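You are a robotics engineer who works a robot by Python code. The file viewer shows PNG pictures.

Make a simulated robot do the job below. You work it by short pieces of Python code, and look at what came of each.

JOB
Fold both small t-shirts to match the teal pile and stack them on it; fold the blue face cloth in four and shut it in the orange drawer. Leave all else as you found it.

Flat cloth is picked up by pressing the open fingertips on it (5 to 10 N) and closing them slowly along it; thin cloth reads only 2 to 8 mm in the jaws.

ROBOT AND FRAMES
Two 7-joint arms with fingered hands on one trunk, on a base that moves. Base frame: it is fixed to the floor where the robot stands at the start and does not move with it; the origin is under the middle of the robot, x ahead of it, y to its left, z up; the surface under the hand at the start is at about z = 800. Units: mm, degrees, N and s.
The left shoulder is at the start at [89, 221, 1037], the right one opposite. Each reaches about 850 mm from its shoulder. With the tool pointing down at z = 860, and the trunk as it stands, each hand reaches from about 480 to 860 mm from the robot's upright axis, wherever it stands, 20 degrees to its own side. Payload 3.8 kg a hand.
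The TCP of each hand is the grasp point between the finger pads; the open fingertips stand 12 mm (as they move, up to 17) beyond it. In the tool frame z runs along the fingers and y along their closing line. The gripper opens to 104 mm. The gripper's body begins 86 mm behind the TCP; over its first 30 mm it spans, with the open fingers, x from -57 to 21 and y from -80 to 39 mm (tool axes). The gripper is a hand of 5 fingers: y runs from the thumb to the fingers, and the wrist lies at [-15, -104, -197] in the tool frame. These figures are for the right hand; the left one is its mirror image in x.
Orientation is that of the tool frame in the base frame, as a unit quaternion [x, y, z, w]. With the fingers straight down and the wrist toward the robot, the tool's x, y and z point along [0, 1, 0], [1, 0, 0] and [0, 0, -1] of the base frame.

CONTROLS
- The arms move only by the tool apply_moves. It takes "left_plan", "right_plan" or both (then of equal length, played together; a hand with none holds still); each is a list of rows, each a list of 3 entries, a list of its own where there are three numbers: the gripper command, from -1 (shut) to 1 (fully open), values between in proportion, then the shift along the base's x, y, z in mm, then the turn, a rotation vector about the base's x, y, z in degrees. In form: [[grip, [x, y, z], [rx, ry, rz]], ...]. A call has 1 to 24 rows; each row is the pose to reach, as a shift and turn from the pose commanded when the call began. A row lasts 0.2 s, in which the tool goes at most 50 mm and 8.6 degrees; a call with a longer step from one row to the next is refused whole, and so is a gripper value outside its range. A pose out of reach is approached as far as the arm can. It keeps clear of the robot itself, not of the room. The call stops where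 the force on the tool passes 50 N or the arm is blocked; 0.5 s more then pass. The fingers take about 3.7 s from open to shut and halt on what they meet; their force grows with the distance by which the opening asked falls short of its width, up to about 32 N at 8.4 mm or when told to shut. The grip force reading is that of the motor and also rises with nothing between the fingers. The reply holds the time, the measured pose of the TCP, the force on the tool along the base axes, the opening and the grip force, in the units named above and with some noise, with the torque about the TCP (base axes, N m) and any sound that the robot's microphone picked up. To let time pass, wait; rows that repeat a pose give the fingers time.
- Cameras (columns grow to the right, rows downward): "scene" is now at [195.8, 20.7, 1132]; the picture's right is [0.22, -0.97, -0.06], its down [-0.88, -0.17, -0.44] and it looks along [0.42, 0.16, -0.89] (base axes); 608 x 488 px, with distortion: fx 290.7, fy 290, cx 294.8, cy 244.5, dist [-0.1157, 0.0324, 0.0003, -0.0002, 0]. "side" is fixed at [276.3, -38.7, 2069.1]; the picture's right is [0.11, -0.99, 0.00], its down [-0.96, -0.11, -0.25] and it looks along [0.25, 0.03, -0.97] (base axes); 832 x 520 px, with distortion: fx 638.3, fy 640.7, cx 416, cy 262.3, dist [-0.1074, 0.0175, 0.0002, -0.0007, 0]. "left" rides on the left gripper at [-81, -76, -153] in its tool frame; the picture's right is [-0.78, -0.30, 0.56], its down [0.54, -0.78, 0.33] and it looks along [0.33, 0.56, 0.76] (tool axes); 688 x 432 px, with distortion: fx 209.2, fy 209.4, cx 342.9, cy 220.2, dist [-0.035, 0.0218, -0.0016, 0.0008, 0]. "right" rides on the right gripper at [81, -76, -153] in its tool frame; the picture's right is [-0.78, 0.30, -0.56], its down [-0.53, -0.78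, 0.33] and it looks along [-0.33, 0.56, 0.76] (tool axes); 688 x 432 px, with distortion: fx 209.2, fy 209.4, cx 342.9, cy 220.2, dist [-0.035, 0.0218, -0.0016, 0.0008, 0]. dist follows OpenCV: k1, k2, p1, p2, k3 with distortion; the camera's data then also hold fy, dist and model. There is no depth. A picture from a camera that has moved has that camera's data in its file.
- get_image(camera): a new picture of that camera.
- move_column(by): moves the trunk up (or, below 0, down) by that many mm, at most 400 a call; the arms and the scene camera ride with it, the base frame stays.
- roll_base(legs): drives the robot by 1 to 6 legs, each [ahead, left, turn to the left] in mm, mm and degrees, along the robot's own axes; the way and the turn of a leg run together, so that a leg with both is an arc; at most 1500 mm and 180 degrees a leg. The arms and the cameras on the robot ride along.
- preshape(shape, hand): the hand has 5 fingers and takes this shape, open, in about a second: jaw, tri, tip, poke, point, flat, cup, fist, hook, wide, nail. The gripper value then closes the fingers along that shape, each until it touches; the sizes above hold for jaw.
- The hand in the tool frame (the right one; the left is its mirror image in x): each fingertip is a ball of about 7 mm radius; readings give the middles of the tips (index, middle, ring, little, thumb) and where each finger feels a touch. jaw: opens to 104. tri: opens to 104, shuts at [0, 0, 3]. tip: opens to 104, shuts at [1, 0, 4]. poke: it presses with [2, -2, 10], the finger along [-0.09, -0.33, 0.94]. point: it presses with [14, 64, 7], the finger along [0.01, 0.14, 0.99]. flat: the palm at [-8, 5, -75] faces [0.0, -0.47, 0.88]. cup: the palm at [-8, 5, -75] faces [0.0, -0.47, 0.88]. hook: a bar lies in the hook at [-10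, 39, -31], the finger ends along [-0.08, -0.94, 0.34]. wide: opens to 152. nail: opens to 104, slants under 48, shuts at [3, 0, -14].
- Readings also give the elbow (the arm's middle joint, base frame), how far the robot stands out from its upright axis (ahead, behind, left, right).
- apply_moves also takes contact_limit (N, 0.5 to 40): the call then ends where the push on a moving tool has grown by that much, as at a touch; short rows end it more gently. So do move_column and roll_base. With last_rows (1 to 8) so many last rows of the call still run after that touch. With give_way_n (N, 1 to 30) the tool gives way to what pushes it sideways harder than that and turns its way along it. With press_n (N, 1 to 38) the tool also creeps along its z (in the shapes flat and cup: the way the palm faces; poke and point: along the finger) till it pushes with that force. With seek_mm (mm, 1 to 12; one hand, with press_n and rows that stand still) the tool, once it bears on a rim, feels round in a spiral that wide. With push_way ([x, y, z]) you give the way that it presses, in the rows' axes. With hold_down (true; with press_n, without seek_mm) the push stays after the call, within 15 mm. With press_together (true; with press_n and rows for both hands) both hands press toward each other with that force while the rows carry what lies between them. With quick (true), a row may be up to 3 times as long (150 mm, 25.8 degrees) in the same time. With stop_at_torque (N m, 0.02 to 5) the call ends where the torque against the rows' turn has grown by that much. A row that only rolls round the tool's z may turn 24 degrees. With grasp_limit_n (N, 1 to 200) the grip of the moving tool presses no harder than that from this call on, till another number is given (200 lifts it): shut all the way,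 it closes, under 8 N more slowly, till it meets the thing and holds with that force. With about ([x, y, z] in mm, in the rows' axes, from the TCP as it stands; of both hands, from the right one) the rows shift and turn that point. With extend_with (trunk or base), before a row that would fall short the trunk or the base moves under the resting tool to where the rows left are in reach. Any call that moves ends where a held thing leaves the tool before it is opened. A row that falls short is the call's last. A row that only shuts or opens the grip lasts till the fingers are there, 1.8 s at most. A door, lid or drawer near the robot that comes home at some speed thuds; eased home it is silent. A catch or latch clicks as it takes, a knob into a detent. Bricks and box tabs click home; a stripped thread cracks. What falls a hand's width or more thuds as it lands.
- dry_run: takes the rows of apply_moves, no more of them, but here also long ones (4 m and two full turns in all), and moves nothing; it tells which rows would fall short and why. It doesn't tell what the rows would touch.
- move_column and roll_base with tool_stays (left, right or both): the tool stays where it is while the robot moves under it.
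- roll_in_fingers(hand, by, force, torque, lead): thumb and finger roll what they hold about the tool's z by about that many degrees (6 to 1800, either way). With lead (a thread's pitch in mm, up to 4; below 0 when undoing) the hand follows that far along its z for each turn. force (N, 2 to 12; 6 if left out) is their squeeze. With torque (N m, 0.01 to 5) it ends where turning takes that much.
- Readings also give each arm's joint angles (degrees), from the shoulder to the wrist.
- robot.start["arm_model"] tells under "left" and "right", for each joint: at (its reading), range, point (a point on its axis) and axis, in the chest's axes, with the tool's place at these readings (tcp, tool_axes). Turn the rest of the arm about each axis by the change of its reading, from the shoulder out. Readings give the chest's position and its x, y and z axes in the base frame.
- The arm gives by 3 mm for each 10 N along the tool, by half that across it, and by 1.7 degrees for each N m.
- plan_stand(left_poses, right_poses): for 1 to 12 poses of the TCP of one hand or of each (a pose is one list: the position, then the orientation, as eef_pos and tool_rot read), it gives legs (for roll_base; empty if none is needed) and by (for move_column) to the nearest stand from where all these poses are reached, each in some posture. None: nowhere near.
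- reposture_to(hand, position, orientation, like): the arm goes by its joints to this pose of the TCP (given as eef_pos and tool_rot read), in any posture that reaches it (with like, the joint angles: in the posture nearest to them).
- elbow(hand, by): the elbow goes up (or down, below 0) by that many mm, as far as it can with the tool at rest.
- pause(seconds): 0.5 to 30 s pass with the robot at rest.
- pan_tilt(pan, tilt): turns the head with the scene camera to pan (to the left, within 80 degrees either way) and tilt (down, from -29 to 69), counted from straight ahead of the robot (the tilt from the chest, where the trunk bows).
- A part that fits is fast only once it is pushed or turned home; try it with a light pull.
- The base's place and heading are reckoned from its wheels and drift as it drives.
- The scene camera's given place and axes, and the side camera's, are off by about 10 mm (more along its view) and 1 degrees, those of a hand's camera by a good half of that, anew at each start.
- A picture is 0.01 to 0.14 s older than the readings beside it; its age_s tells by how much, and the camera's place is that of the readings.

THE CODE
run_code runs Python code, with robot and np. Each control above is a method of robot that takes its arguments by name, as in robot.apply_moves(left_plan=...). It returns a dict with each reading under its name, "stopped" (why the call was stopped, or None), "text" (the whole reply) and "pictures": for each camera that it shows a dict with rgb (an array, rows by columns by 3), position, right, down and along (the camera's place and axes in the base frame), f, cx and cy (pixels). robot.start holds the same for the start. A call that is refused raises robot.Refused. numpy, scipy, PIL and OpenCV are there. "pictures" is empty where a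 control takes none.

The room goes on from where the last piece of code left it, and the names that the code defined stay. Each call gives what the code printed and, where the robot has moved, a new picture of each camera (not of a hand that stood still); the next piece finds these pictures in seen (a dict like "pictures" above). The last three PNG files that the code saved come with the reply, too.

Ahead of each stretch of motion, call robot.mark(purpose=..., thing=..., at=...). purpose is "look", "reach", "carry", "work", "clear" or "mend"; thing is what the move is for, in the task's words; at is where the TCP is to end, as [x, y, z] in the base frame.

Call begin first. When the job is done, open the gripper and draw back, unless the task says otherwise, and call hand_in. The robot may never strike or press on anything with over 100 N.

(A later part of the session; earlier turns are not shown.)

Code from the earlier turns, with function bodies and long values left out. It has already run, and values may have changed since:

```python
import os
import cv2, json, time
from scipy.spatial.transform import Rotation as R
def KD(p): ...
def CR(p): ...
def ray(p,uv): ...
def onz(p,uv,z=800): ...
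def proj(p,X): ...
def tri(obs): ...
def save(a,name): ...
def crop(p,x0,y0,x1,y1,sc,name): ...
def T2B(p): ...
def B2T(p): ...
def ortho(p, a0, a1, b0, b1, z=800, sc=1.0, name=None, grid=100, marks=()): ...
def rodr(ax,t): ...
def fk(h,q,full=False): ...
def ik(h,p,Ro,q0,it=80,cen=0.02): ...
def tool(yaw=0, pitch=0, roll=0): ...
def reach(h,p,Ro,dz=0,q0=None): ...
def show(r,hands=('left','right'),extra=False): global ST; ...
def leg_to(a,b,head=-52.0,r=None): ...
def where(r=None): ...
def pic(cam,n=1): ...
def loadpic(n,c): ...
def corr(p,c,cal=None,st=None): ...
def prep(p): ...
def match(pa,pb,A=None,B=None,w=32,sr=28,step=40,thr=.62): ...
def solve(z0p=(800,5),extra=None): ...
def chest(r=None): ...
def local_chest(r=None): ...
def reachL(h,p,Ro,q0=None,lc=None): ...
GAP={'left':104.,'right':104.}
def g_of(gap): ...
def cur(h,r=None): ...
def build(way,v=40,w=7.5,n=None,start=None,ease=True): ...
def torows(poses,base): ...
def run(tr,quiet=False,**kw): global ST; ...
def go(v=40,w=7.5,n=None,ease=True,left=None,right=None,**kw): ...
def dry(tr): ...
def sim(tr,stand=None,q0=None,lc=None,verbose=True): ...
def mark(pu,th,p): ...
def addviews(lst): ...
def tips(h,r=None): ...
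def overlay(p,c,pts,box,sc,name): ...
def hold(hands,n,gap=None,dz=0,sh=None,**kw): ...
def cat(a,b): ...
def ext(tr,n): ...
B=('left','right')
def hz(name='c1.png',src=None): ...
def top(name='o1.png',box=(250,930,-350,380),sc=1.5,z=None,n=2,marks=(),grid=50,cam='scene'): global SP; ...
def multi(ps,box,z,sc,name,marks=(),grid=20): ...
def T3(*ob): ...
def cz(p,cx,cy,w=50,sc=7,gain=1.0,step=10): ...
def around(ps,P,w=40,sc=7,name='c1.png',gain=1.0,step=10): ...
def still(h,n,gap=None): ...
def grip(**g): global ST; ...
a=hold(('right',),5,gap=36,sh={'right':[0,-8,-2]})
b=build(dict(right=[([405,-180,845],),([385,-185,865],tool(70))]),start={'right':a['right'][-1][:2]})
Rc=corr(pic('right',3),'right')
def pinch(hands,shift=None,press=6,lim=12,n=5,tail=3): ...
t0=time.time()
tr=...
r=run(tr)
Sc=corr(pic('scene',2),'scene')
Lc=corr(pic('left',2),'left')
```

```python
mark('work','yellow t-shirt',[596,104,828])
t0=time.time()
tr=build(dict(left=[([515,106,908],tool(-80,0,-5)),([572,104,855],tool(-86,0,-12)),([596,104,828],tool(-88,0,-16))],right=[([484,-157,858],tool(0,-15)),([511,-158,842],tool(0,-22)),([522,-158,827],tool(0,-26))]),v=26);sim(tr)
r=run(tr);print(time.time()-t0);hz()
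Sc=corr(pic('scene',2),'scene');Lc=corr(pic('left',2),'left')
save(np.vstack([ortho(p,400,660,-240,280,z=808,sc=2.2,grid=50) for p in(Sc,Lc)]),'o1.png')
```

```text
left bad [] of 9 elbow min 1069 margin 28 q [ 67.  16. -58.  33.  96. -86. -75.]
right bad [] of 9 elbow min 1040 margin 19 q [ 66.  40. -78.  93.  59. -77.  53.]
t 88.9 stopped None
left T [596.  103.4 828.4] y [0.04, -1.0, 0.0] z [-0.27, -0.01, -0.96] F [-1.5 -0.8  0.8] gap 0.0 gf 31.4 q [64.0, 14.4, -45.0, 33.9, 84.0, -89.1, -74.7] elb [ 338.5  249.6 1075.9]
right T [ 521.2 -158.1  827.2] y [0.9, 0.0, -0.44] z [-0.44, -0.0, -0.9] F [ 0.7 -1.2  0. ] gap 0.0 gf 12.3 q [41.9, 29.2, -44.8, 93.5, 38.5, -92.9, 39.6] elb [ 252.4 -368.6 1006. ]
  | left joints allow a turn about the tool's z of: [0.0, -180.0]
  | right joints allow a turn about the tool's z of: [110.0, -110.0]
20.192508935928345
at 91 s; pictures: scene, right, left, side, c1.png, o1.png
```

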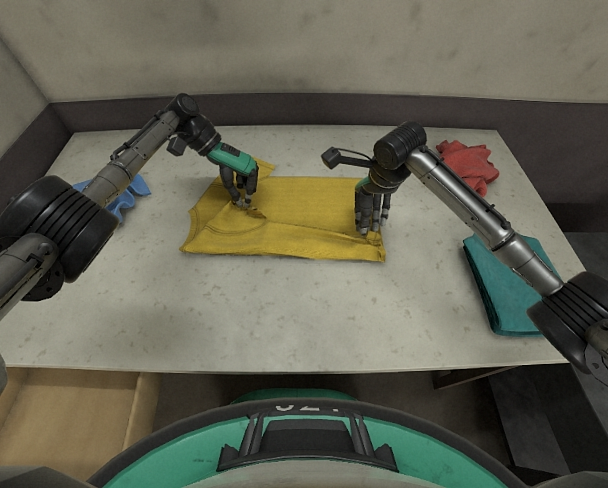

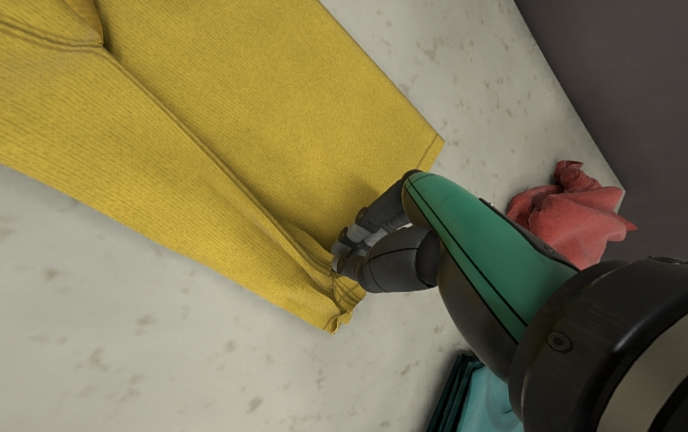

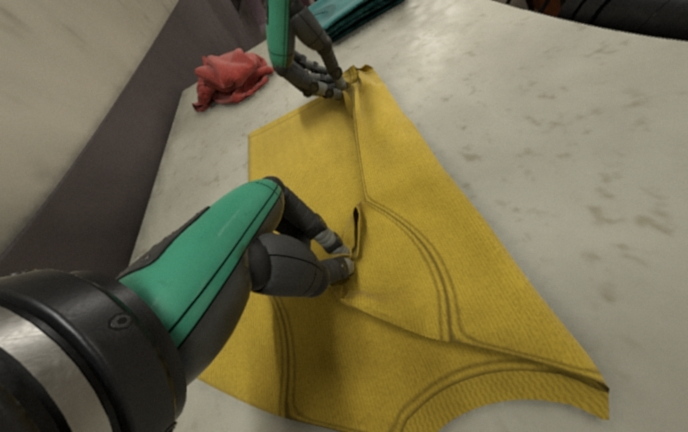

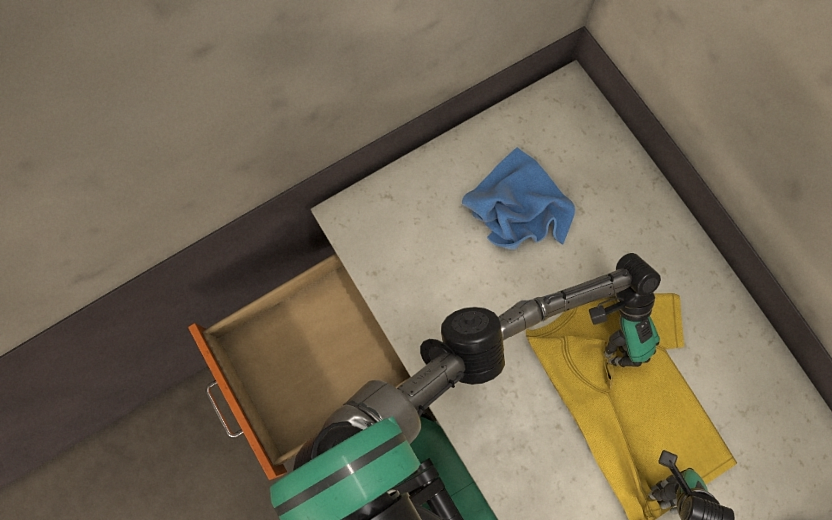

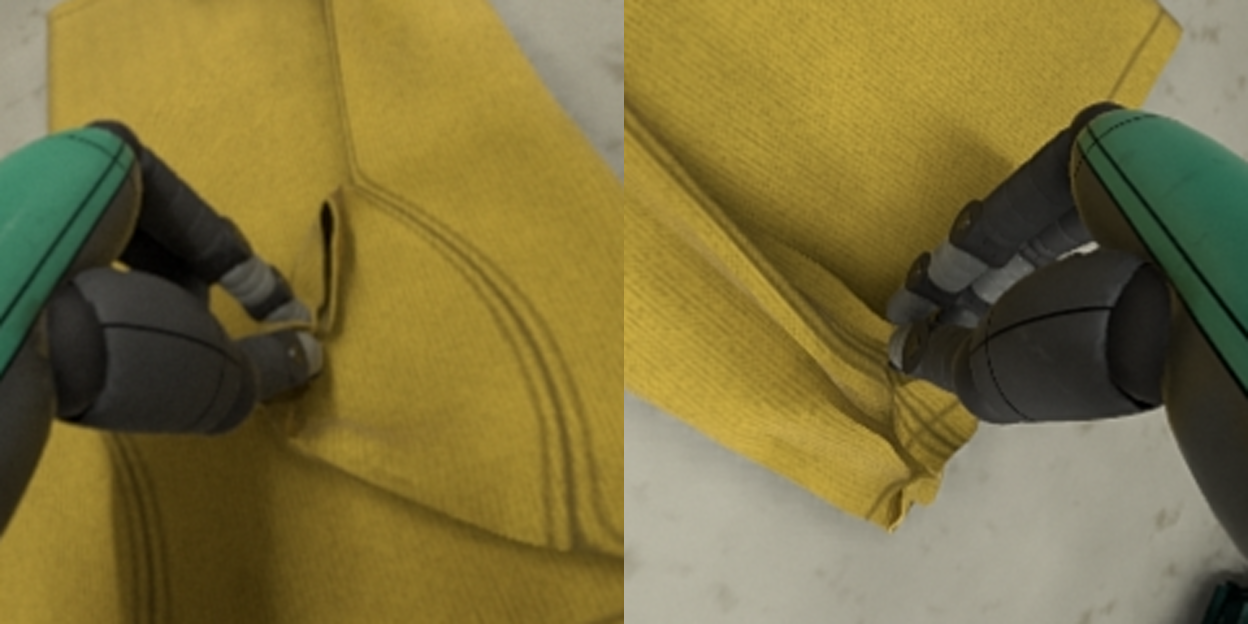

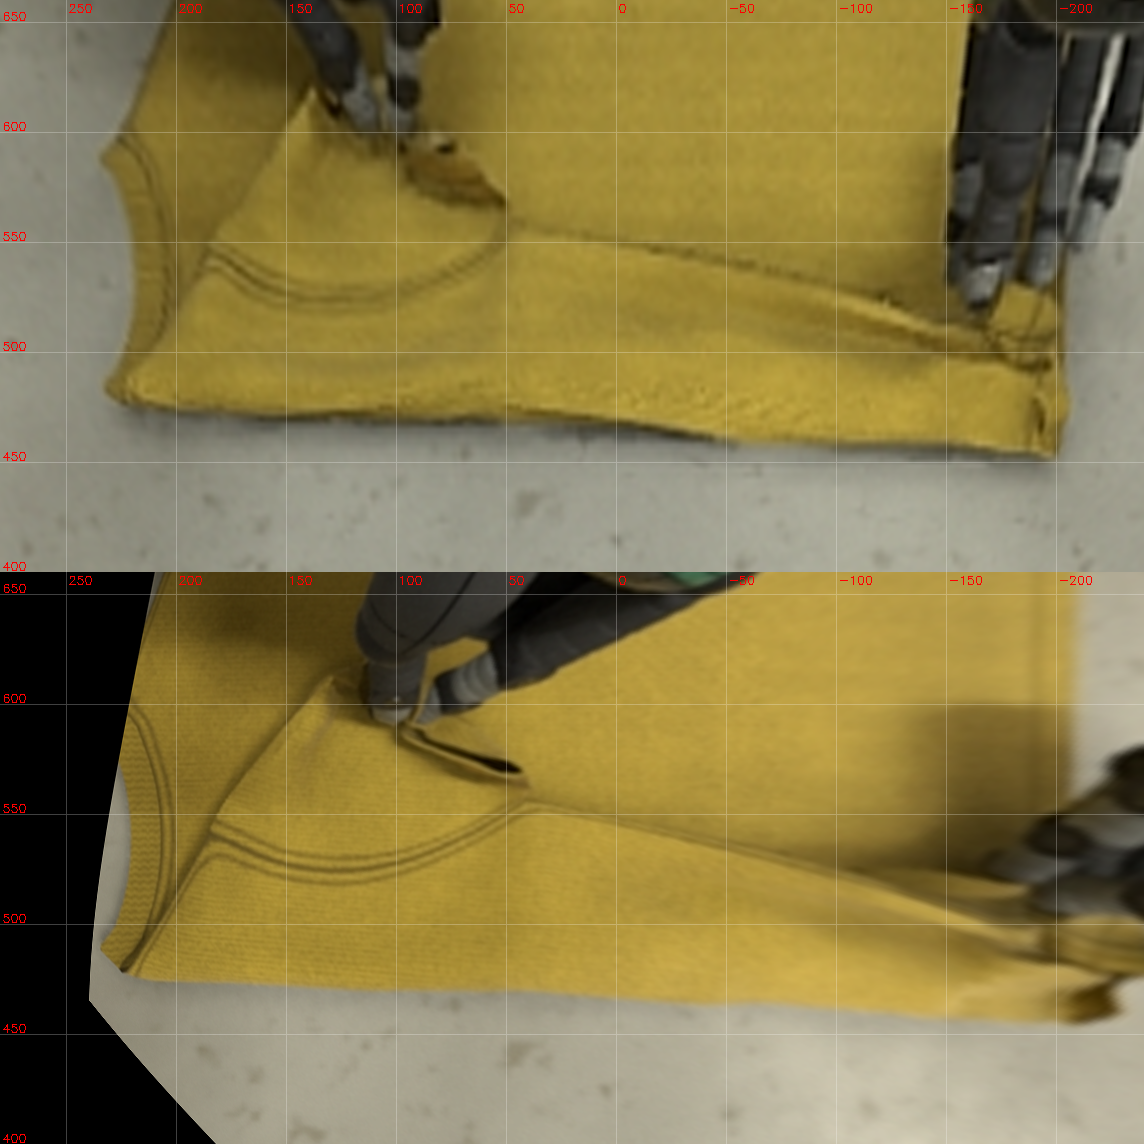

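```python
mark('mend','yellow t-shirt',[560,104,828])
t0=time.time()
tr=build(dict(left=[([535,104,895],tool(-84,0,-8)),([470,106,935],tool(-78)),([425,108,918],tool(-74)),([465,106,915],tool(-80,0,-5)),([525,105,868],tool(-86,0,-14)),([560,104,828],tool(-88,0,-22))],
              right=[([512,-157,838],tool(0,-24)),([497,-155,850],tool(0,-20)),([485,-154,852],tool(0,-18)),([497,-155,850],tool(0,-21)),([514,-157,838],tool(0,-25)),([523,-159,826],tool(0,-28))]),v=32);sim(tr)
r=run(tr);print(time.time()-t0)
Sc=corr(pic('scene',2),'scene');Lc=corr(pic('left',2),'left')
save(np.vstack([ortho(p,400,660,-240,280,z=808,sc=2.2,grid=50) for p in(Sc,Lc)]),'o1.png')
```

```text
left bad [] of 14 elbow min 1068 margin 21 q [ 64.  22. -60.  43. 100. -88. -68.]
right bad [] of 14 elbow min 1052 margin 30 q [ 68.  39. -79.  91.  62. -78.  52.]
t 94.5 stopped None
left T [560.6 104.1 828.8] y [0.03, -1.0, -0.0] z [-0.37, -0.01, -0.93] F [-1.6 -0.8  0.9] gap 0.0 gf 31.9 q [59.6, 18.4, -45.7, 43.1, 87.0, -92.9, -67.8] elb [ 324.7  269.  1059. ]
right T [ 524.1 -159.   825.3] y [0.88, -0.0, -0.47] z [-0.47, -0.0, -0.88] F [ 0.8 -0.8 -0.4] gap 0.0 gf 11.7 q [43.4, 28.3, -45.4, 90.6, 40.0, -93.6, 38.8] elb [ 259.  -364.9 1009.9]
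  | left joints allow a turn about the tool's z of: [10.0, -180.0]
  | right joints allow a turn about the tool's z of: [100.0, -100.0]
39.187485456466675
at 94 s; pictures: scene, left, side, o1.png
```

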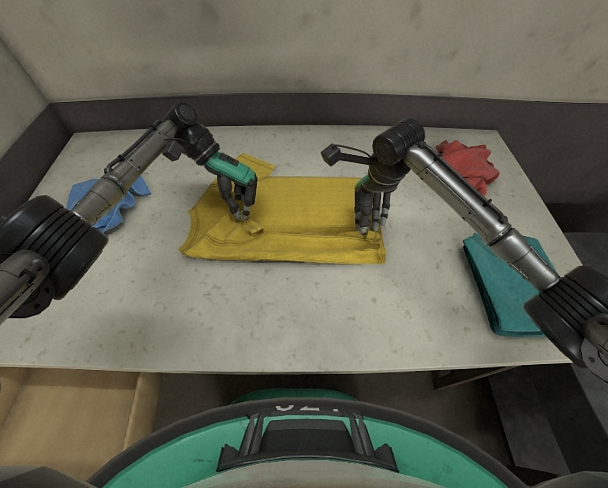

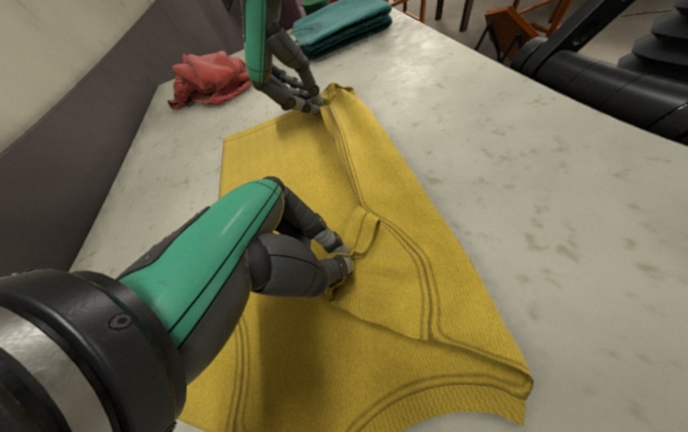

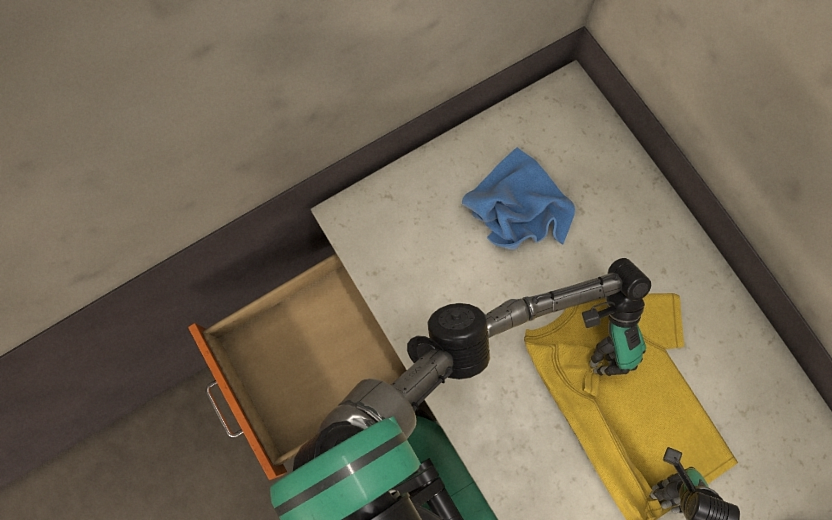

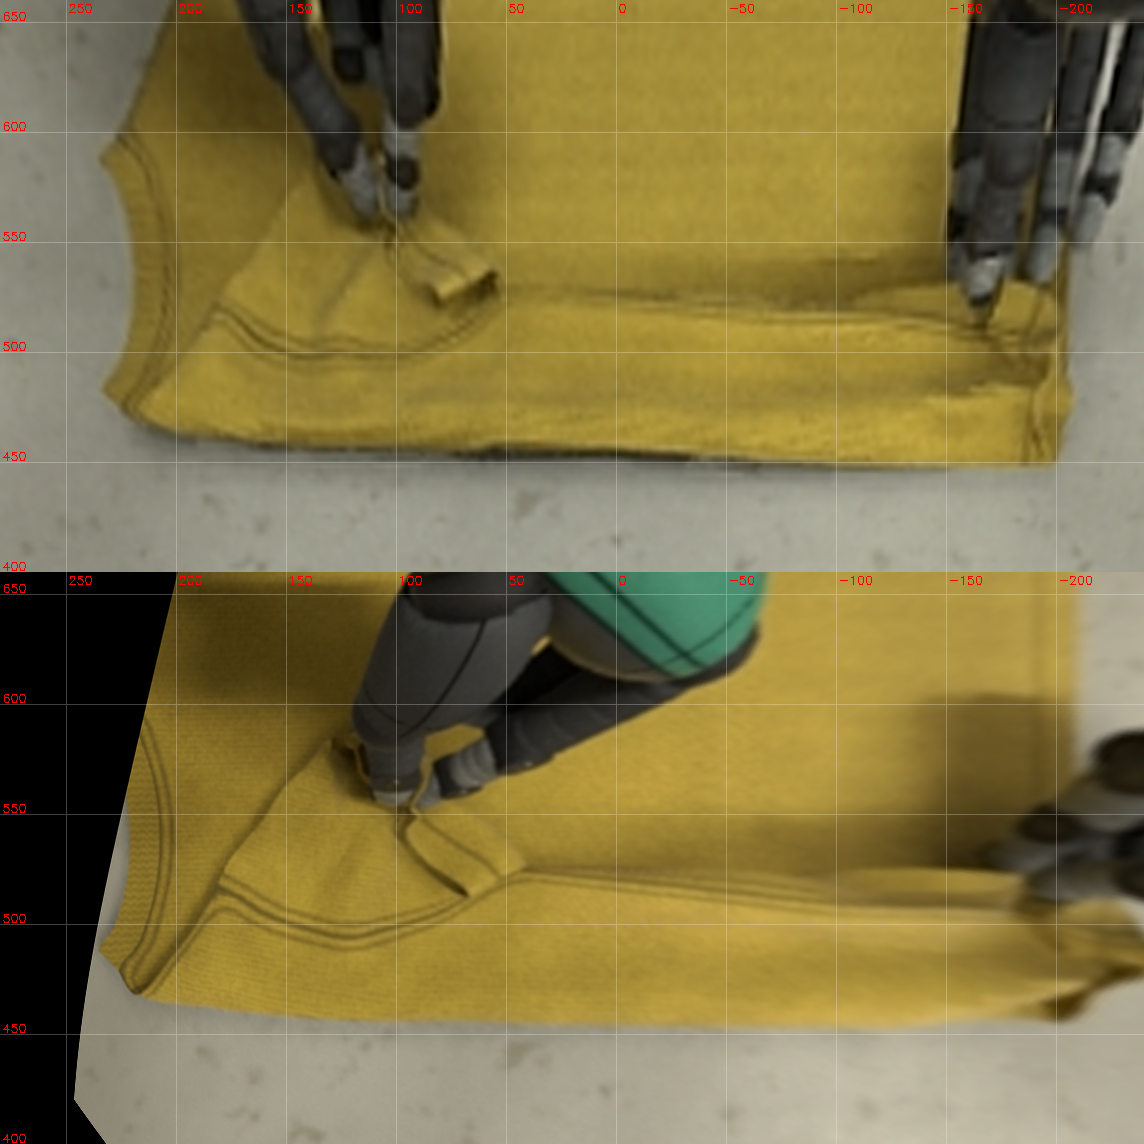

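```python
def release(gap=26,n=4,sh=None,hands=B,then=None,v=40,**kw):
    a=hold(hands,n,gap=gap,sh=sh);old=dict(GAP);GAP.update({h:gap for h in hands})
    if then: a=cat(a,build(then,v=v,start={h:a[h][-1][:2] for h in hands}))
    GAP.update(old);return run(a,**kw)
Lk=Lc
mark('clear','yellow t-shirt',[590,104,900])
t0=time.time()
r=release(gap=22,then=dict(left=[([568,104,852],tool(-85,0,-15),26),([590,104,900],tool(-55),28)],right=[([533,-159,850],tool(0,-20),26),([570,-165,900],tool(0),28)]));print(time.time()-t0)
top(box=(400,860,-260,300),sc=2)
fs=sorted(f for f in os.listdir('pics') if f.endswith('left.png'))
L=[]
for f in fs:
    d=loadpic(int(f[:3]),'left');k=tuple(np.round(B2T(d['position'])/8))
    if not L or L[-1][0]!=k:L.append((k,int(f[:3]),B2T(d['position'])))
print([(n,p.round().tolist()) for k,n,p in L])
```

```text
t 98.2 stopped None
left T [589.8 104.3 898.8] y [0.57, -0.82, 0.0] z [-0.0, -0.0, -1.0] F [-1.4 -0.3  0.2] gap 29.4 gf 0.1 q [47.3, 37.9, -41.7, 91.6, 67.5, -68.1, -22.1] elb [ 261.9  361.4 1040.9]
right T [ 569.3 -164.6  900.2] y [1.0, -0.01, -0.0] z [-0.0, 0.0, -1.0] F [ 0.3 -0.1  0. ] gap 28.0 gf 0.2 q [39.9, 36.4, -42.9, 109.5, 24.7, -82.1, 46.1] elb [ 235.9 -401.4 1015. ]
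  | left joints allow a turn about the tool's z of: [100.0, -110.0]
  | right joints allow a turn about the tool's z of: [130.0, -200.0]
16.29017472267151
[(0, [234.0, 371.0, 1084.0]), (5, [234.0, 371.0, 1232.0]), (8, [447.0, 19.0, 1234.0]), (28, [238.0, 133.0, 991.0]), (37, [237.0, 133.0, 964.0]), (39, [246.0, 122.0, 964.0]), (43, [381.0, 146.0, 1068.0]), (49, [558.0, 174.0, 991.0]), (57, [566.0, 178.0, 1006.0]), (63, [502.0, 187.0, 1052.0]), (76, [479.0, 189.0, 1000.0]), (86, [478.0, 186.0, 980.0]), (90, [452.0, 192.0, 1052.0]), (108, [407.0, 197.0, 1110.0]), (135, [367.0, 181.0, 1087.0]), (143, [229.0, 139.0, 976.0]), (167, [227.0, 138.0, 979.0]), (191, [354.0, 159.0, 1097.0]), (199, [557.0, 176.0, 997.0]), (209, [540.0, 178.0, 1000.0])]
at 98 s; pictures: scene, right, left, side, o1.png
```

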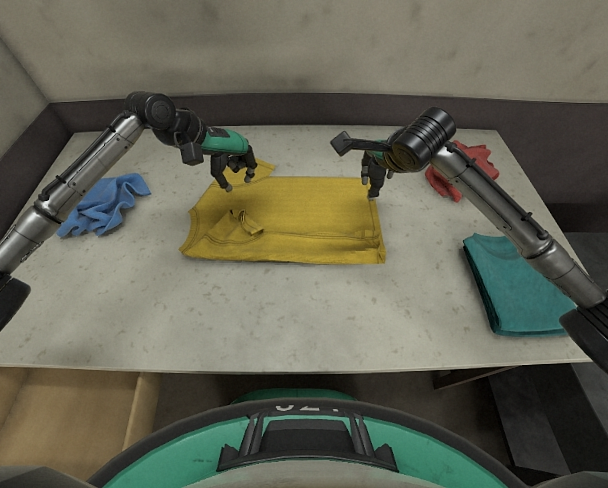

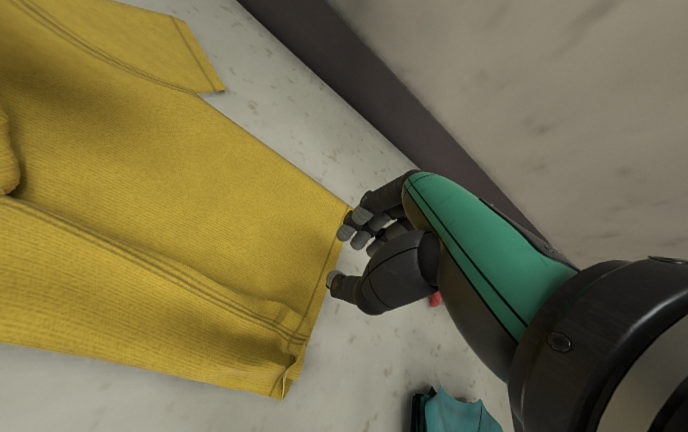

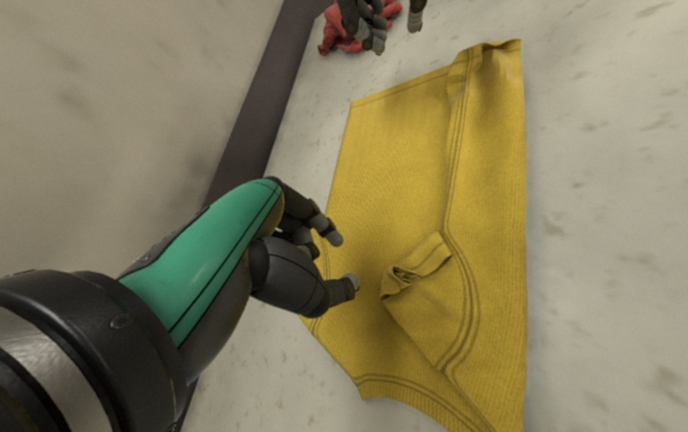

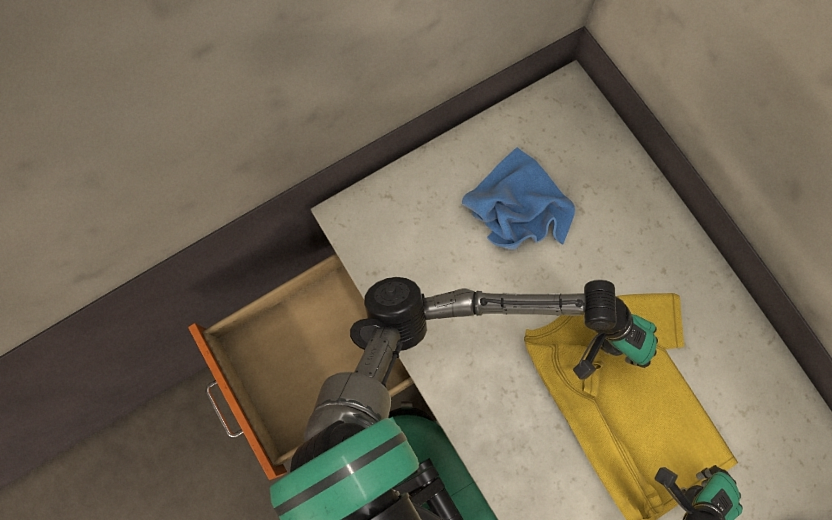

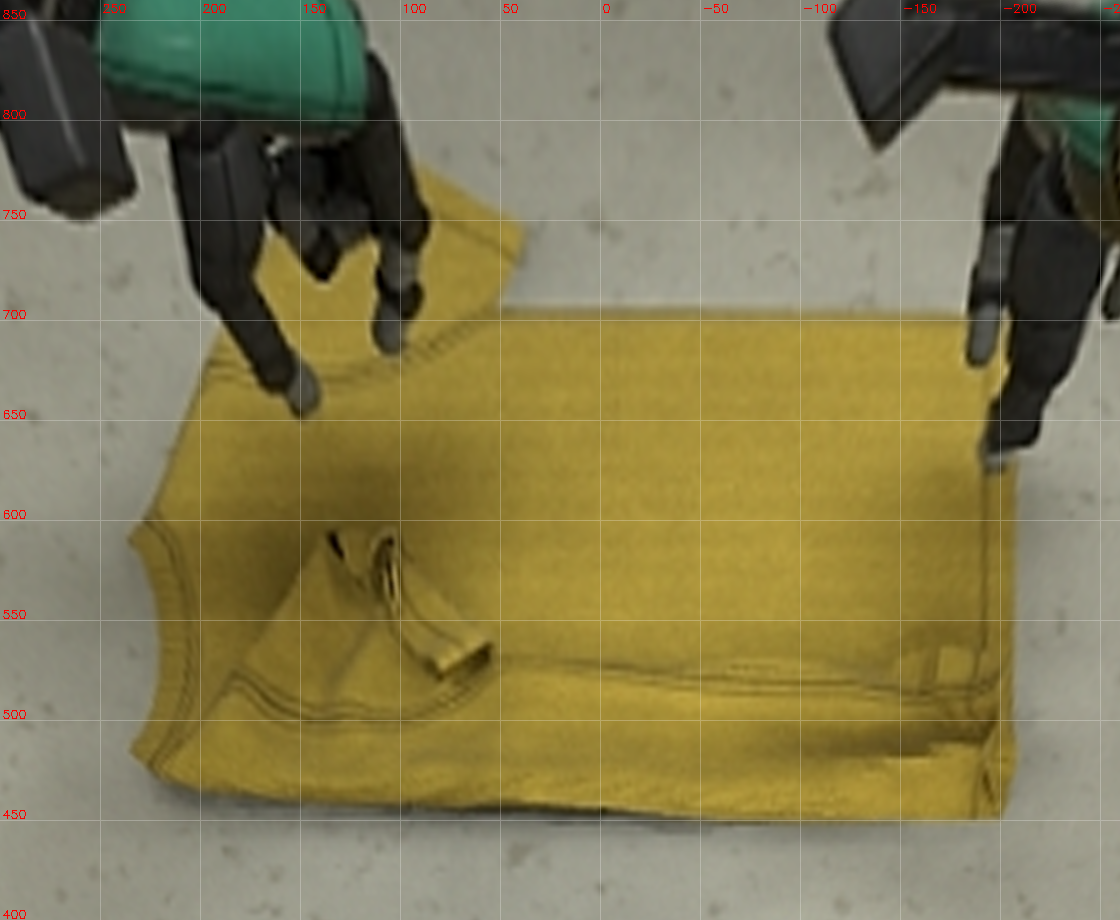

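```python
KP={n:corr(loadpic(n,'left'),'left') for n in(135,167,191,108,209)}
def big(p,box,sc,gain=2.0):
    x0,y0,x1,y1=box;a=cv2.resize(p['rgb'][y0:y1,x0:x1],None,fx=sc,fy=sc,interpolation=cv2.INTER_CUBIC);a=(255*(a/255.)**(1/gain)).astype(np.uint8)
    for x in range(-(-x0//20)*20,x1,20): cv2.putText(a,str(x),(int((x-x0)*sc)-12,12),0,.38,(255,0,0),1);cv2.line(a,(int((x-x0+.5)*sc),14),(int((x-x0+.5)*sc),22),(255,0,0),1)
    for y in range(-(-y0//20)*20,y1,20): cv2.putText(a,str(y),(8,int((y-y0)*sc)+4),0,.38,(255,0,0),1);cv2.line(a,(0,int((y-y0+.5)*sc)),(7,int((y-y0+.5)*sc)),(255,0,0),1)
    return a
save(np.hstack([big(KP[n],(468,0,688,330),2.4) for n in(135,167,209)]),'c1.png')
```

```text
at 98 s; pictures: c1.png
```

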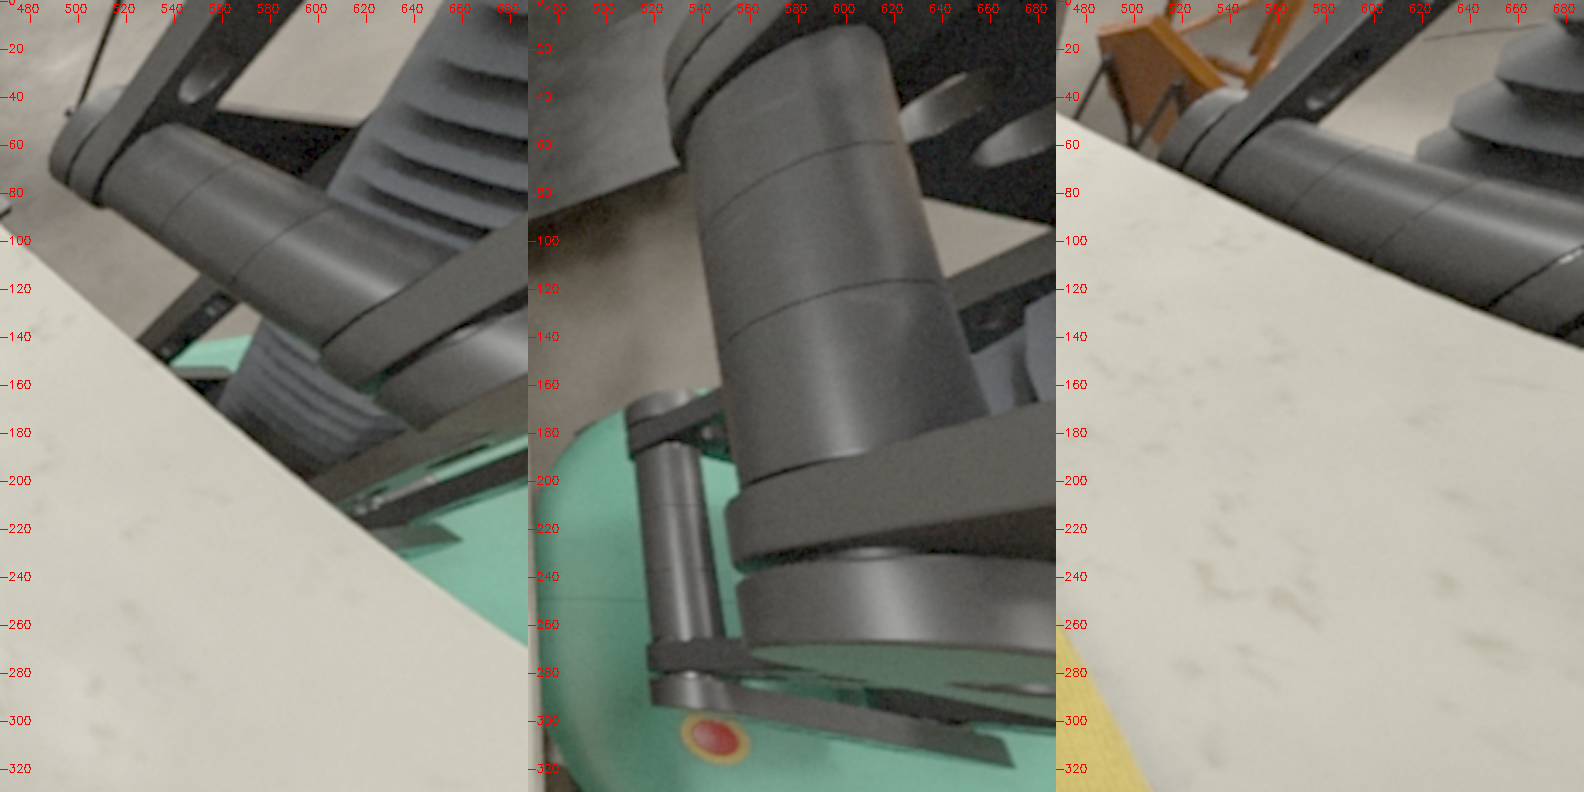

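```python
ob=[(135,(560,61),1),(135,(604,80),1),(135,(530,96),-1),(135,(567,118),-1),(167,(541,90),-1),(167,(549,144),-1),(167,(624,58),1),(167,(642,115),1),(209,(600,61),1),(209,(645,73),1)]
A=[];y=[]
for n,uv,sg in ob:
    o=B2T(KP[n]['position'])[[0,2]];d=B2T(ray(KP[n],uv)[0])[[0,2]];d/=np.linalg.norm(d);nn=np.array([d[1],-d[0]])
    A.append([nn[0],nn[1],sg]);y.append(nn@o)
x,res,_,_=np.linalg.lstsq(np.array(A),np.array(y),rcond=None);print(x,np.array(A)@x-y,where())
def onplane_b(p,uv,b):
    o=B2T(p['position']);d=B2T(ray(p,uv)[0]);return o+d*(b-o[1])/d[1]
print(T3((KP[135],[601,146]),(KP[167],[551,212])))
```

```text
[161.4 770.6  19.9] [ 0.2 -0.6  0.5 -1.7  0.4  0.9 -0.  -0.3  0.5  0.3] [ 47.4 -21.8  -0.5]
(array([188.2,  61.2, 772.1]), [2.7, 2.7])
at 98 s; pictures: none, as the robot has not moved
```

```python
def lc_at(dz):  # dz: trunk height relative to the present one (0); -150 is the start
    u=-dz/150.;c=np.array([-6.4,2.7,1208.])*(1-u)+np.array([48.1,0.6,1047.5])*u;b=4.8+11.25*u
    return c,R.from_euler('y',b,degrees=True).as_matrix()
wayF=dict(left=[([782,100,860],tool(-31),28),([782,100,812],),([740,100,880],tool(-20,8)),([625,100,940],tool(0,22)),([560,100,890],tool(15,34)),([505,100,832],tool(25,42))],
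          right=[([703,-168,860],tool(0),28),([703,-168,812],),([670,-168,850],tool(0,10)),([625,-168,872],tool(0,22)),([590,-168,855],tool(0,34)),([570,-168,830],tool(0,42))])
trF=build(wayF)
for a,dz in((47,0),(75,0),(47,-40),(47,-70),(47,-100),(65,-40)):
    print(a,dz);sim(trF,[a,-22,-.5],lc=lc_at(dz))
```

```text
47 0
left bad [(5, 14), (6, 19), (7, 33), (8, 7)] of 21 elbow min 917 margin 9 q [ -1.  15. -43. 108. -70. -72.  82.]
right bad [] of 21 elbow min 963 margin 33 q [ 10.  37. -44. 108. -50. -45.  87.]
75 0
left bad [] of 21 elbow min 919 margin 15 q [ -6.  16. -43. 112. -73. -72.  83.]
right bad [] of 21 elbow min 968 margin 28 q [  6.  40. -44. 112. -52. -47.  88.]
47 -40
left bad [] of 21 elbow min 872 margin 11 q [ -1.  14. -41. 118. -70. -72.  74.]
right bad [] of 21 elbow min 933 margin 25 q [ 14.  42. -44. 118. -42. -51.  81.]
47 -70
left bad [] of 21 elbow min 837 margin 15 q [ -1.  13. -41. 124. -70. -73.  68.]
right bad [] of 21 elbow min 913 margin 18 q [ 18.  46. -45. 124. -37. -55.  79.]
47 -100
left bad [] of 21 elbow min 803 margin 10 q [  0.  11. -41. 130. -70. -74.  61.]
right bad [] of 21 elbow min 899 margin 13 q [ 24.  51. -47. 131. -32. -61.  78.]
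65 -40
left bad [] of 21 elbow min 873 margin 17 q [ -4.  14. -42. 120. -72. -73.  74.]
right bad [] of 21 elbow min 936 margin 21 q [ 11.  44. -44. 120. -44. -52.  82.]
at 98 s; pictures: none, as the robot has not moved
```

```python
mark('reach','yellow t-shirt',[778,98,840])
t0=time.time()
r=robot.move_column(by=-45);show(r,hands=(),extra=True)
r=robot.preshape(shape='jaw',hand='left');ST=r;GAP['left']=104
tr=build(dict(left=[([740,98,868],tool(-33)),([779,97,838],tool(-31))],right=[([670,-170,866],),([703,-172,838],tool(0))]),n=13)
for h in B: tr[h]=[(p,Q,28) for p,Q,g in tr[h]]
sim(tr);r=run(tr);print(time.time()-t0)
Lc=corr(pic('left',2),'left');Rc=corr(pic('right',2),'right')
save(np.hstack([ortho(Lc,700,840,0,170,z=804,sc=4,grid=20,marks=tips('left')),ortho(Rc,630,770,-250,-80,z=804,sc=4,grid=20,marks=tips('right'))]),'o1.png')
```

```text
t 99.3 stopped None
  | trunk travel left (down, up): [-235.0, 222.0]
  | robot x, y, heading: [12.0, -50.8, -52.5]
  | stands out: [610.0, 380.0, 460.0, 420.0]
  | chest position: [14.4, -54.2, 1162.7]
  | chest axes: [[0.605, -0.7858, -0.1287], [0.7924, 0.6101, 0.0], [0.0785, -0.1019, 0.9917]]
  | head pan, tilt: [0.1, 52.0]
left bad [] of 13 elbow min 995 margin 24 q [ 77.   8. -52.  26.  64. -52. -23.]
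right bad [] of 13 elbow min 955 margin 31 q [ 68.  31. -65.  76.  39. -63.  44.]
t 103.6 stopped None
left T [778.8  97.2 837.9] y [0.86, -0.51, -0.0] z [0.0, 0.01, -1.0] F [-0.9 -0.4  0.3] gap 29.7 gf 0.0 q [74.4, 6.0, -37.6, 27.7, 50.3, -54.4, -24.1] elb [ 371.7  209.4 1065. ]
right T [ 703.2 -172.   838.1] y [1.0, 0.0, 0.01] z [0.01, -0.0, -1.0] F [ 0.3 -0.3  0.2] gap 28.0 gf 0.0 q [50.3, 16.6, -32.3, 76.1, 18.0, -72.6, 25.9] elb [ 301.4 -312.9  966.9]
  | left joints allow a turn about the tool's z of: [0.0, -60.0]
  | right joints allow a turn about the tool's z of: [80.0, -80.0]
3.6462626457214355
at 104 s; pictures: scene, right, left, side, o1.png
```

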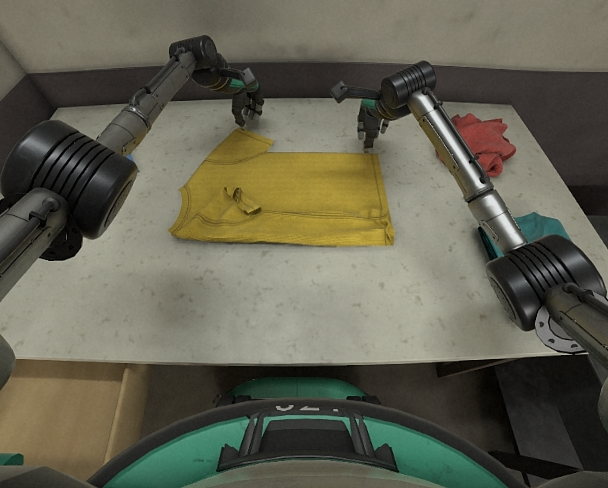

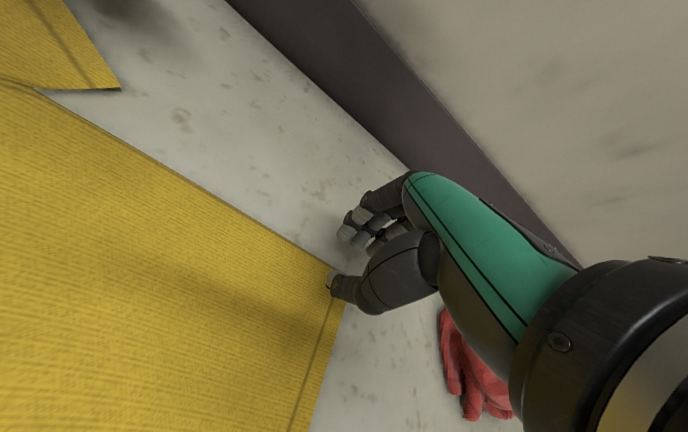

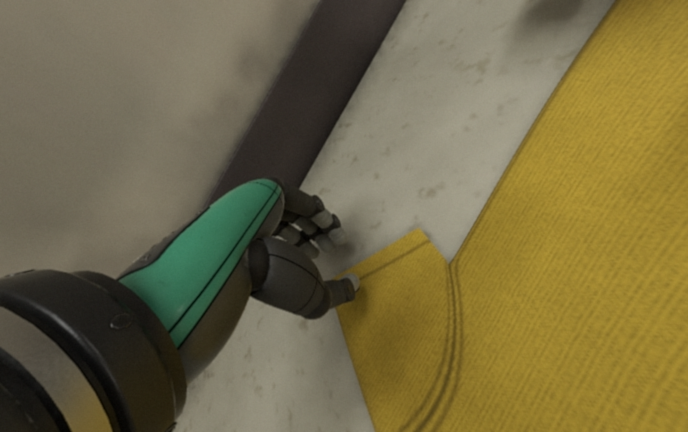

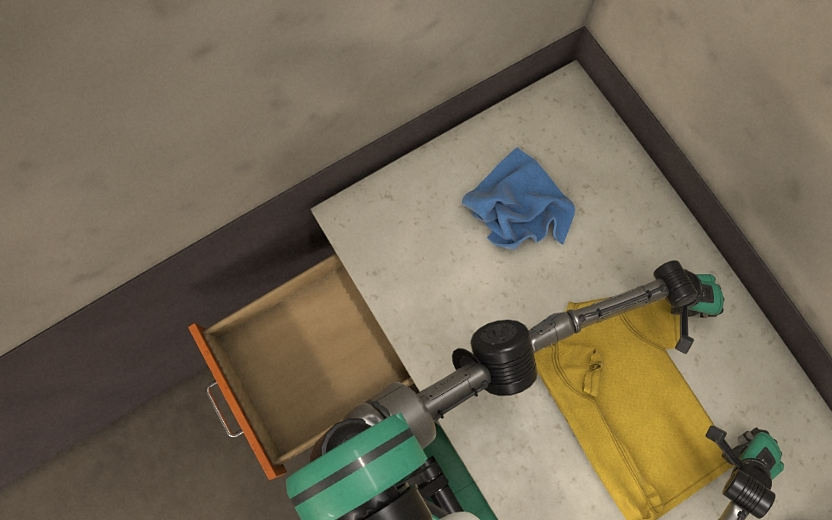

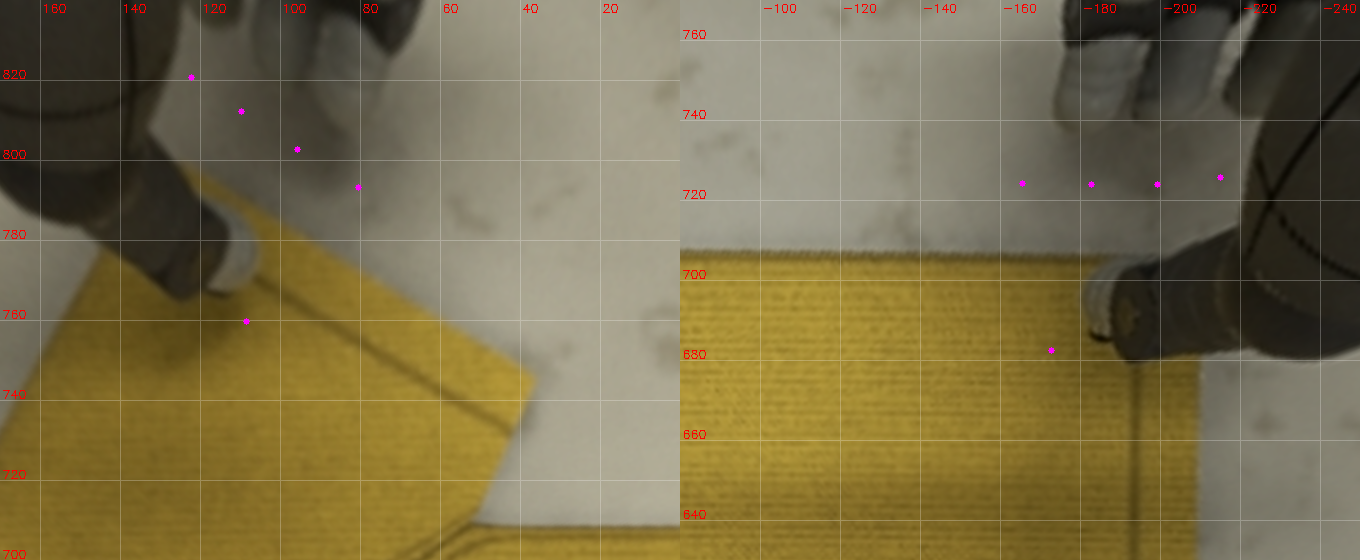

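```python
mark('work','yellow t-shirt',[762,108,812])
t0=time.time()
r=go(n=3,left=[([774,101,817],)],right=[([697,-175,817],)],quiet=True)
r=pinch(B,shift={'left':-12,'right':-12},n=6)
print(time.time()-t0,r['left_fingertips'],r['right_fingertips']);hz()
```

```text
pressed [('left', array([774.2, 100.3, 811.8]), 7.9), ('right', array([ 697.3, -175.5,  811.7]), 6.2)]
t 108.9 stopped None
left T [763.7 106.4 812.1] y [0.86, -0.51, 0.0] z [0.01, 0.01, -1.0] F [-0.6 -0.   5.8] gap 0.0 gf 12.5 q [67.9, 9.9, -37.5, 36.7, 49.1, -54.3, -21.8] elb [ 358.   229.3 1034.8]
right T [ 685.3 -174.7  812.1] y [1.0, 0.0, 0.01] z [0.01, -0.0, -1.0] F [-0.9  0.5  6.5] gap 0.0 gf 12.1 q [45.6, 18.1, -32.3, 79.3, 16.9, -70.7, 27.2] elb [ 283.7 -320.7  951.1]
  | left_mean force: [-0.7, 0.79, 6.61]
  | left_touch: [-, [7.6, 0.6, 13.4], -, -, -]
  | right_mean force: [0.37, 0.3, 6.83]
  | left joints allow a turn about the tool's z of: [10.0, -70.0]
  | right joints allow a turn about the tool's z of: [80.0, -80.0]
32.1629114151001 [[-6.0, 2.4, 3.2], [11.8, 1.9, 4.4], [28.0, -0.2, 0.8], [42.6, 2.1, -12.4], [0.1, -5.1, 2.5]] [[8.3, -0.6, 3.2], [-11.0, 4.1, 5.4], [-27.9, 0.4, 0.3], [-42.5, 1.2, -12.2], [-2.0, -5.0, 3.6]]
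at 109 s; pictures: scene, right, left, side, c1.png
```

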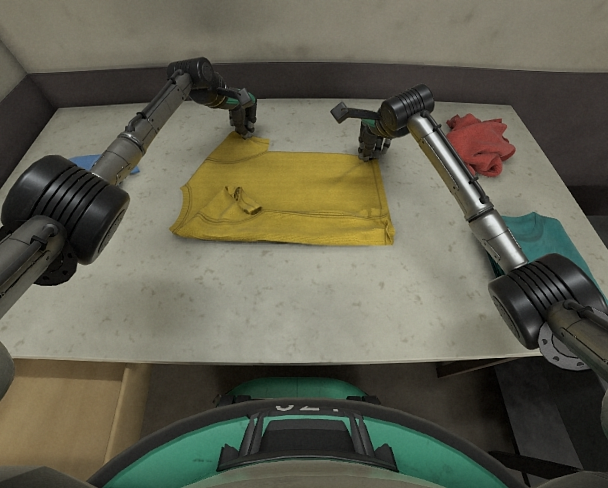

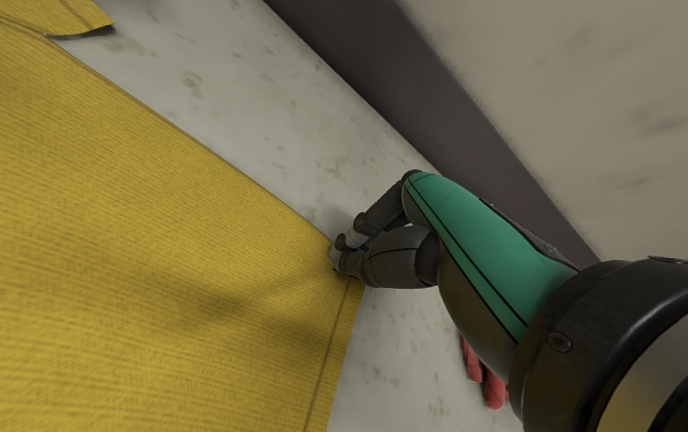

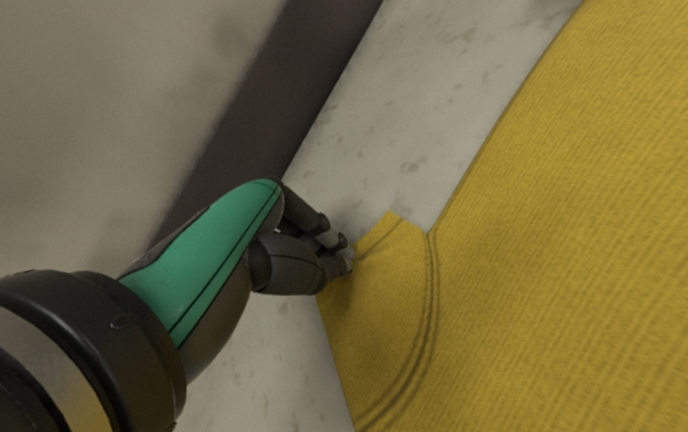

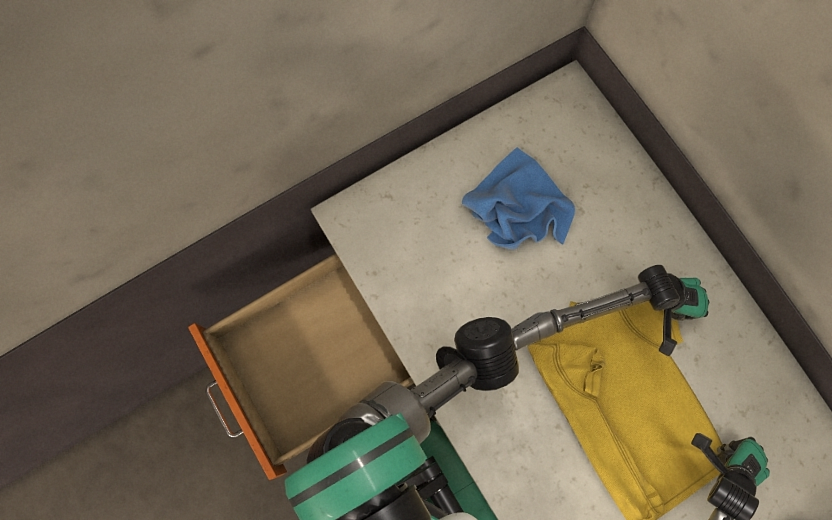

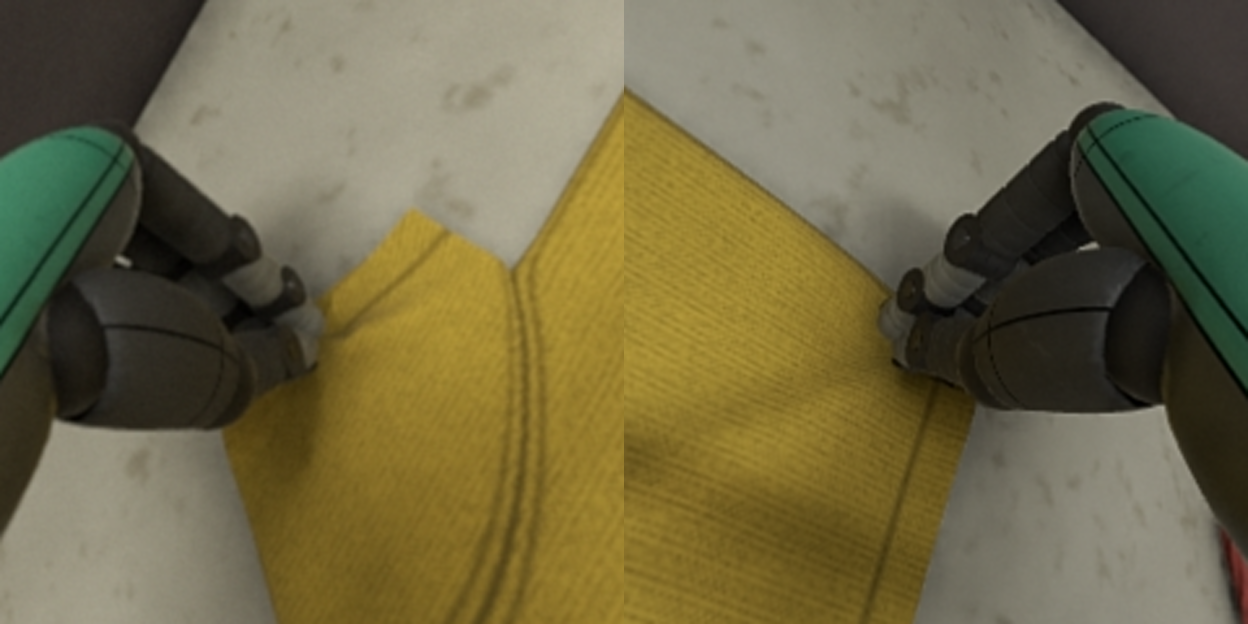

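```python
mark('work','yellow t-shirt',[735,105,870])
t0=time.time()
r=go(v=22,left=[([758,106,835],),([735,105,870],tool(-25,5))],right=[([683,-175,826],),([670,-174,846],tool(0,6))])
print(time.time()-t0,r['left_fingertips'],r['right_fingertips']);hz()
```

```text
t 110.5 stopped None
left T [735.2 106.2 866.6] y [0.9, -0.42, 0.09] z [0.08, -0.04, -1.0] F [-0.6 -0.1 -0.2] gap 0.0 gf 12.2 q [58.3, 20.3, -36.2, 67.6, 42.0, -61.5, -1.5] elb [ 326.   282.2 1000. ]
right T [ 669.7 -174.7  842. ] y [1.0, -0.0, 0.1] z [0.1, -0.0, -1.0] F [ 0.6 -0.2  0.5] gap 0.0 gf 12.4 q [41.3, 21.5, -31.2, 91.2, 14.0, -72.5, 30.5] elb [ 264.3 -337.3  941. ]
  | left joints allow a turn about the tool's z of: [40.0, -100.0]
  | right joints allow a turn about the tool's z of: [110.0, -110.0]
14.56832504272461 [[-6.3, 3.7, 3.7], [10.9, 0.0, 4.7], [28.0, -0.2, 0.8], [42.6, 2.1, -12.4], [1.5, -2.7, 2.8]] [[5.7, 0.9, 4.2], [-11.2, 4.2, 6.1], [-27.9, 0.4, 0.3], [-42.5, 1.2, -12.2], [-2.4, -2.4, 3.6]]
at 112 s; pictures: scene, right, left, side, c1.png
```

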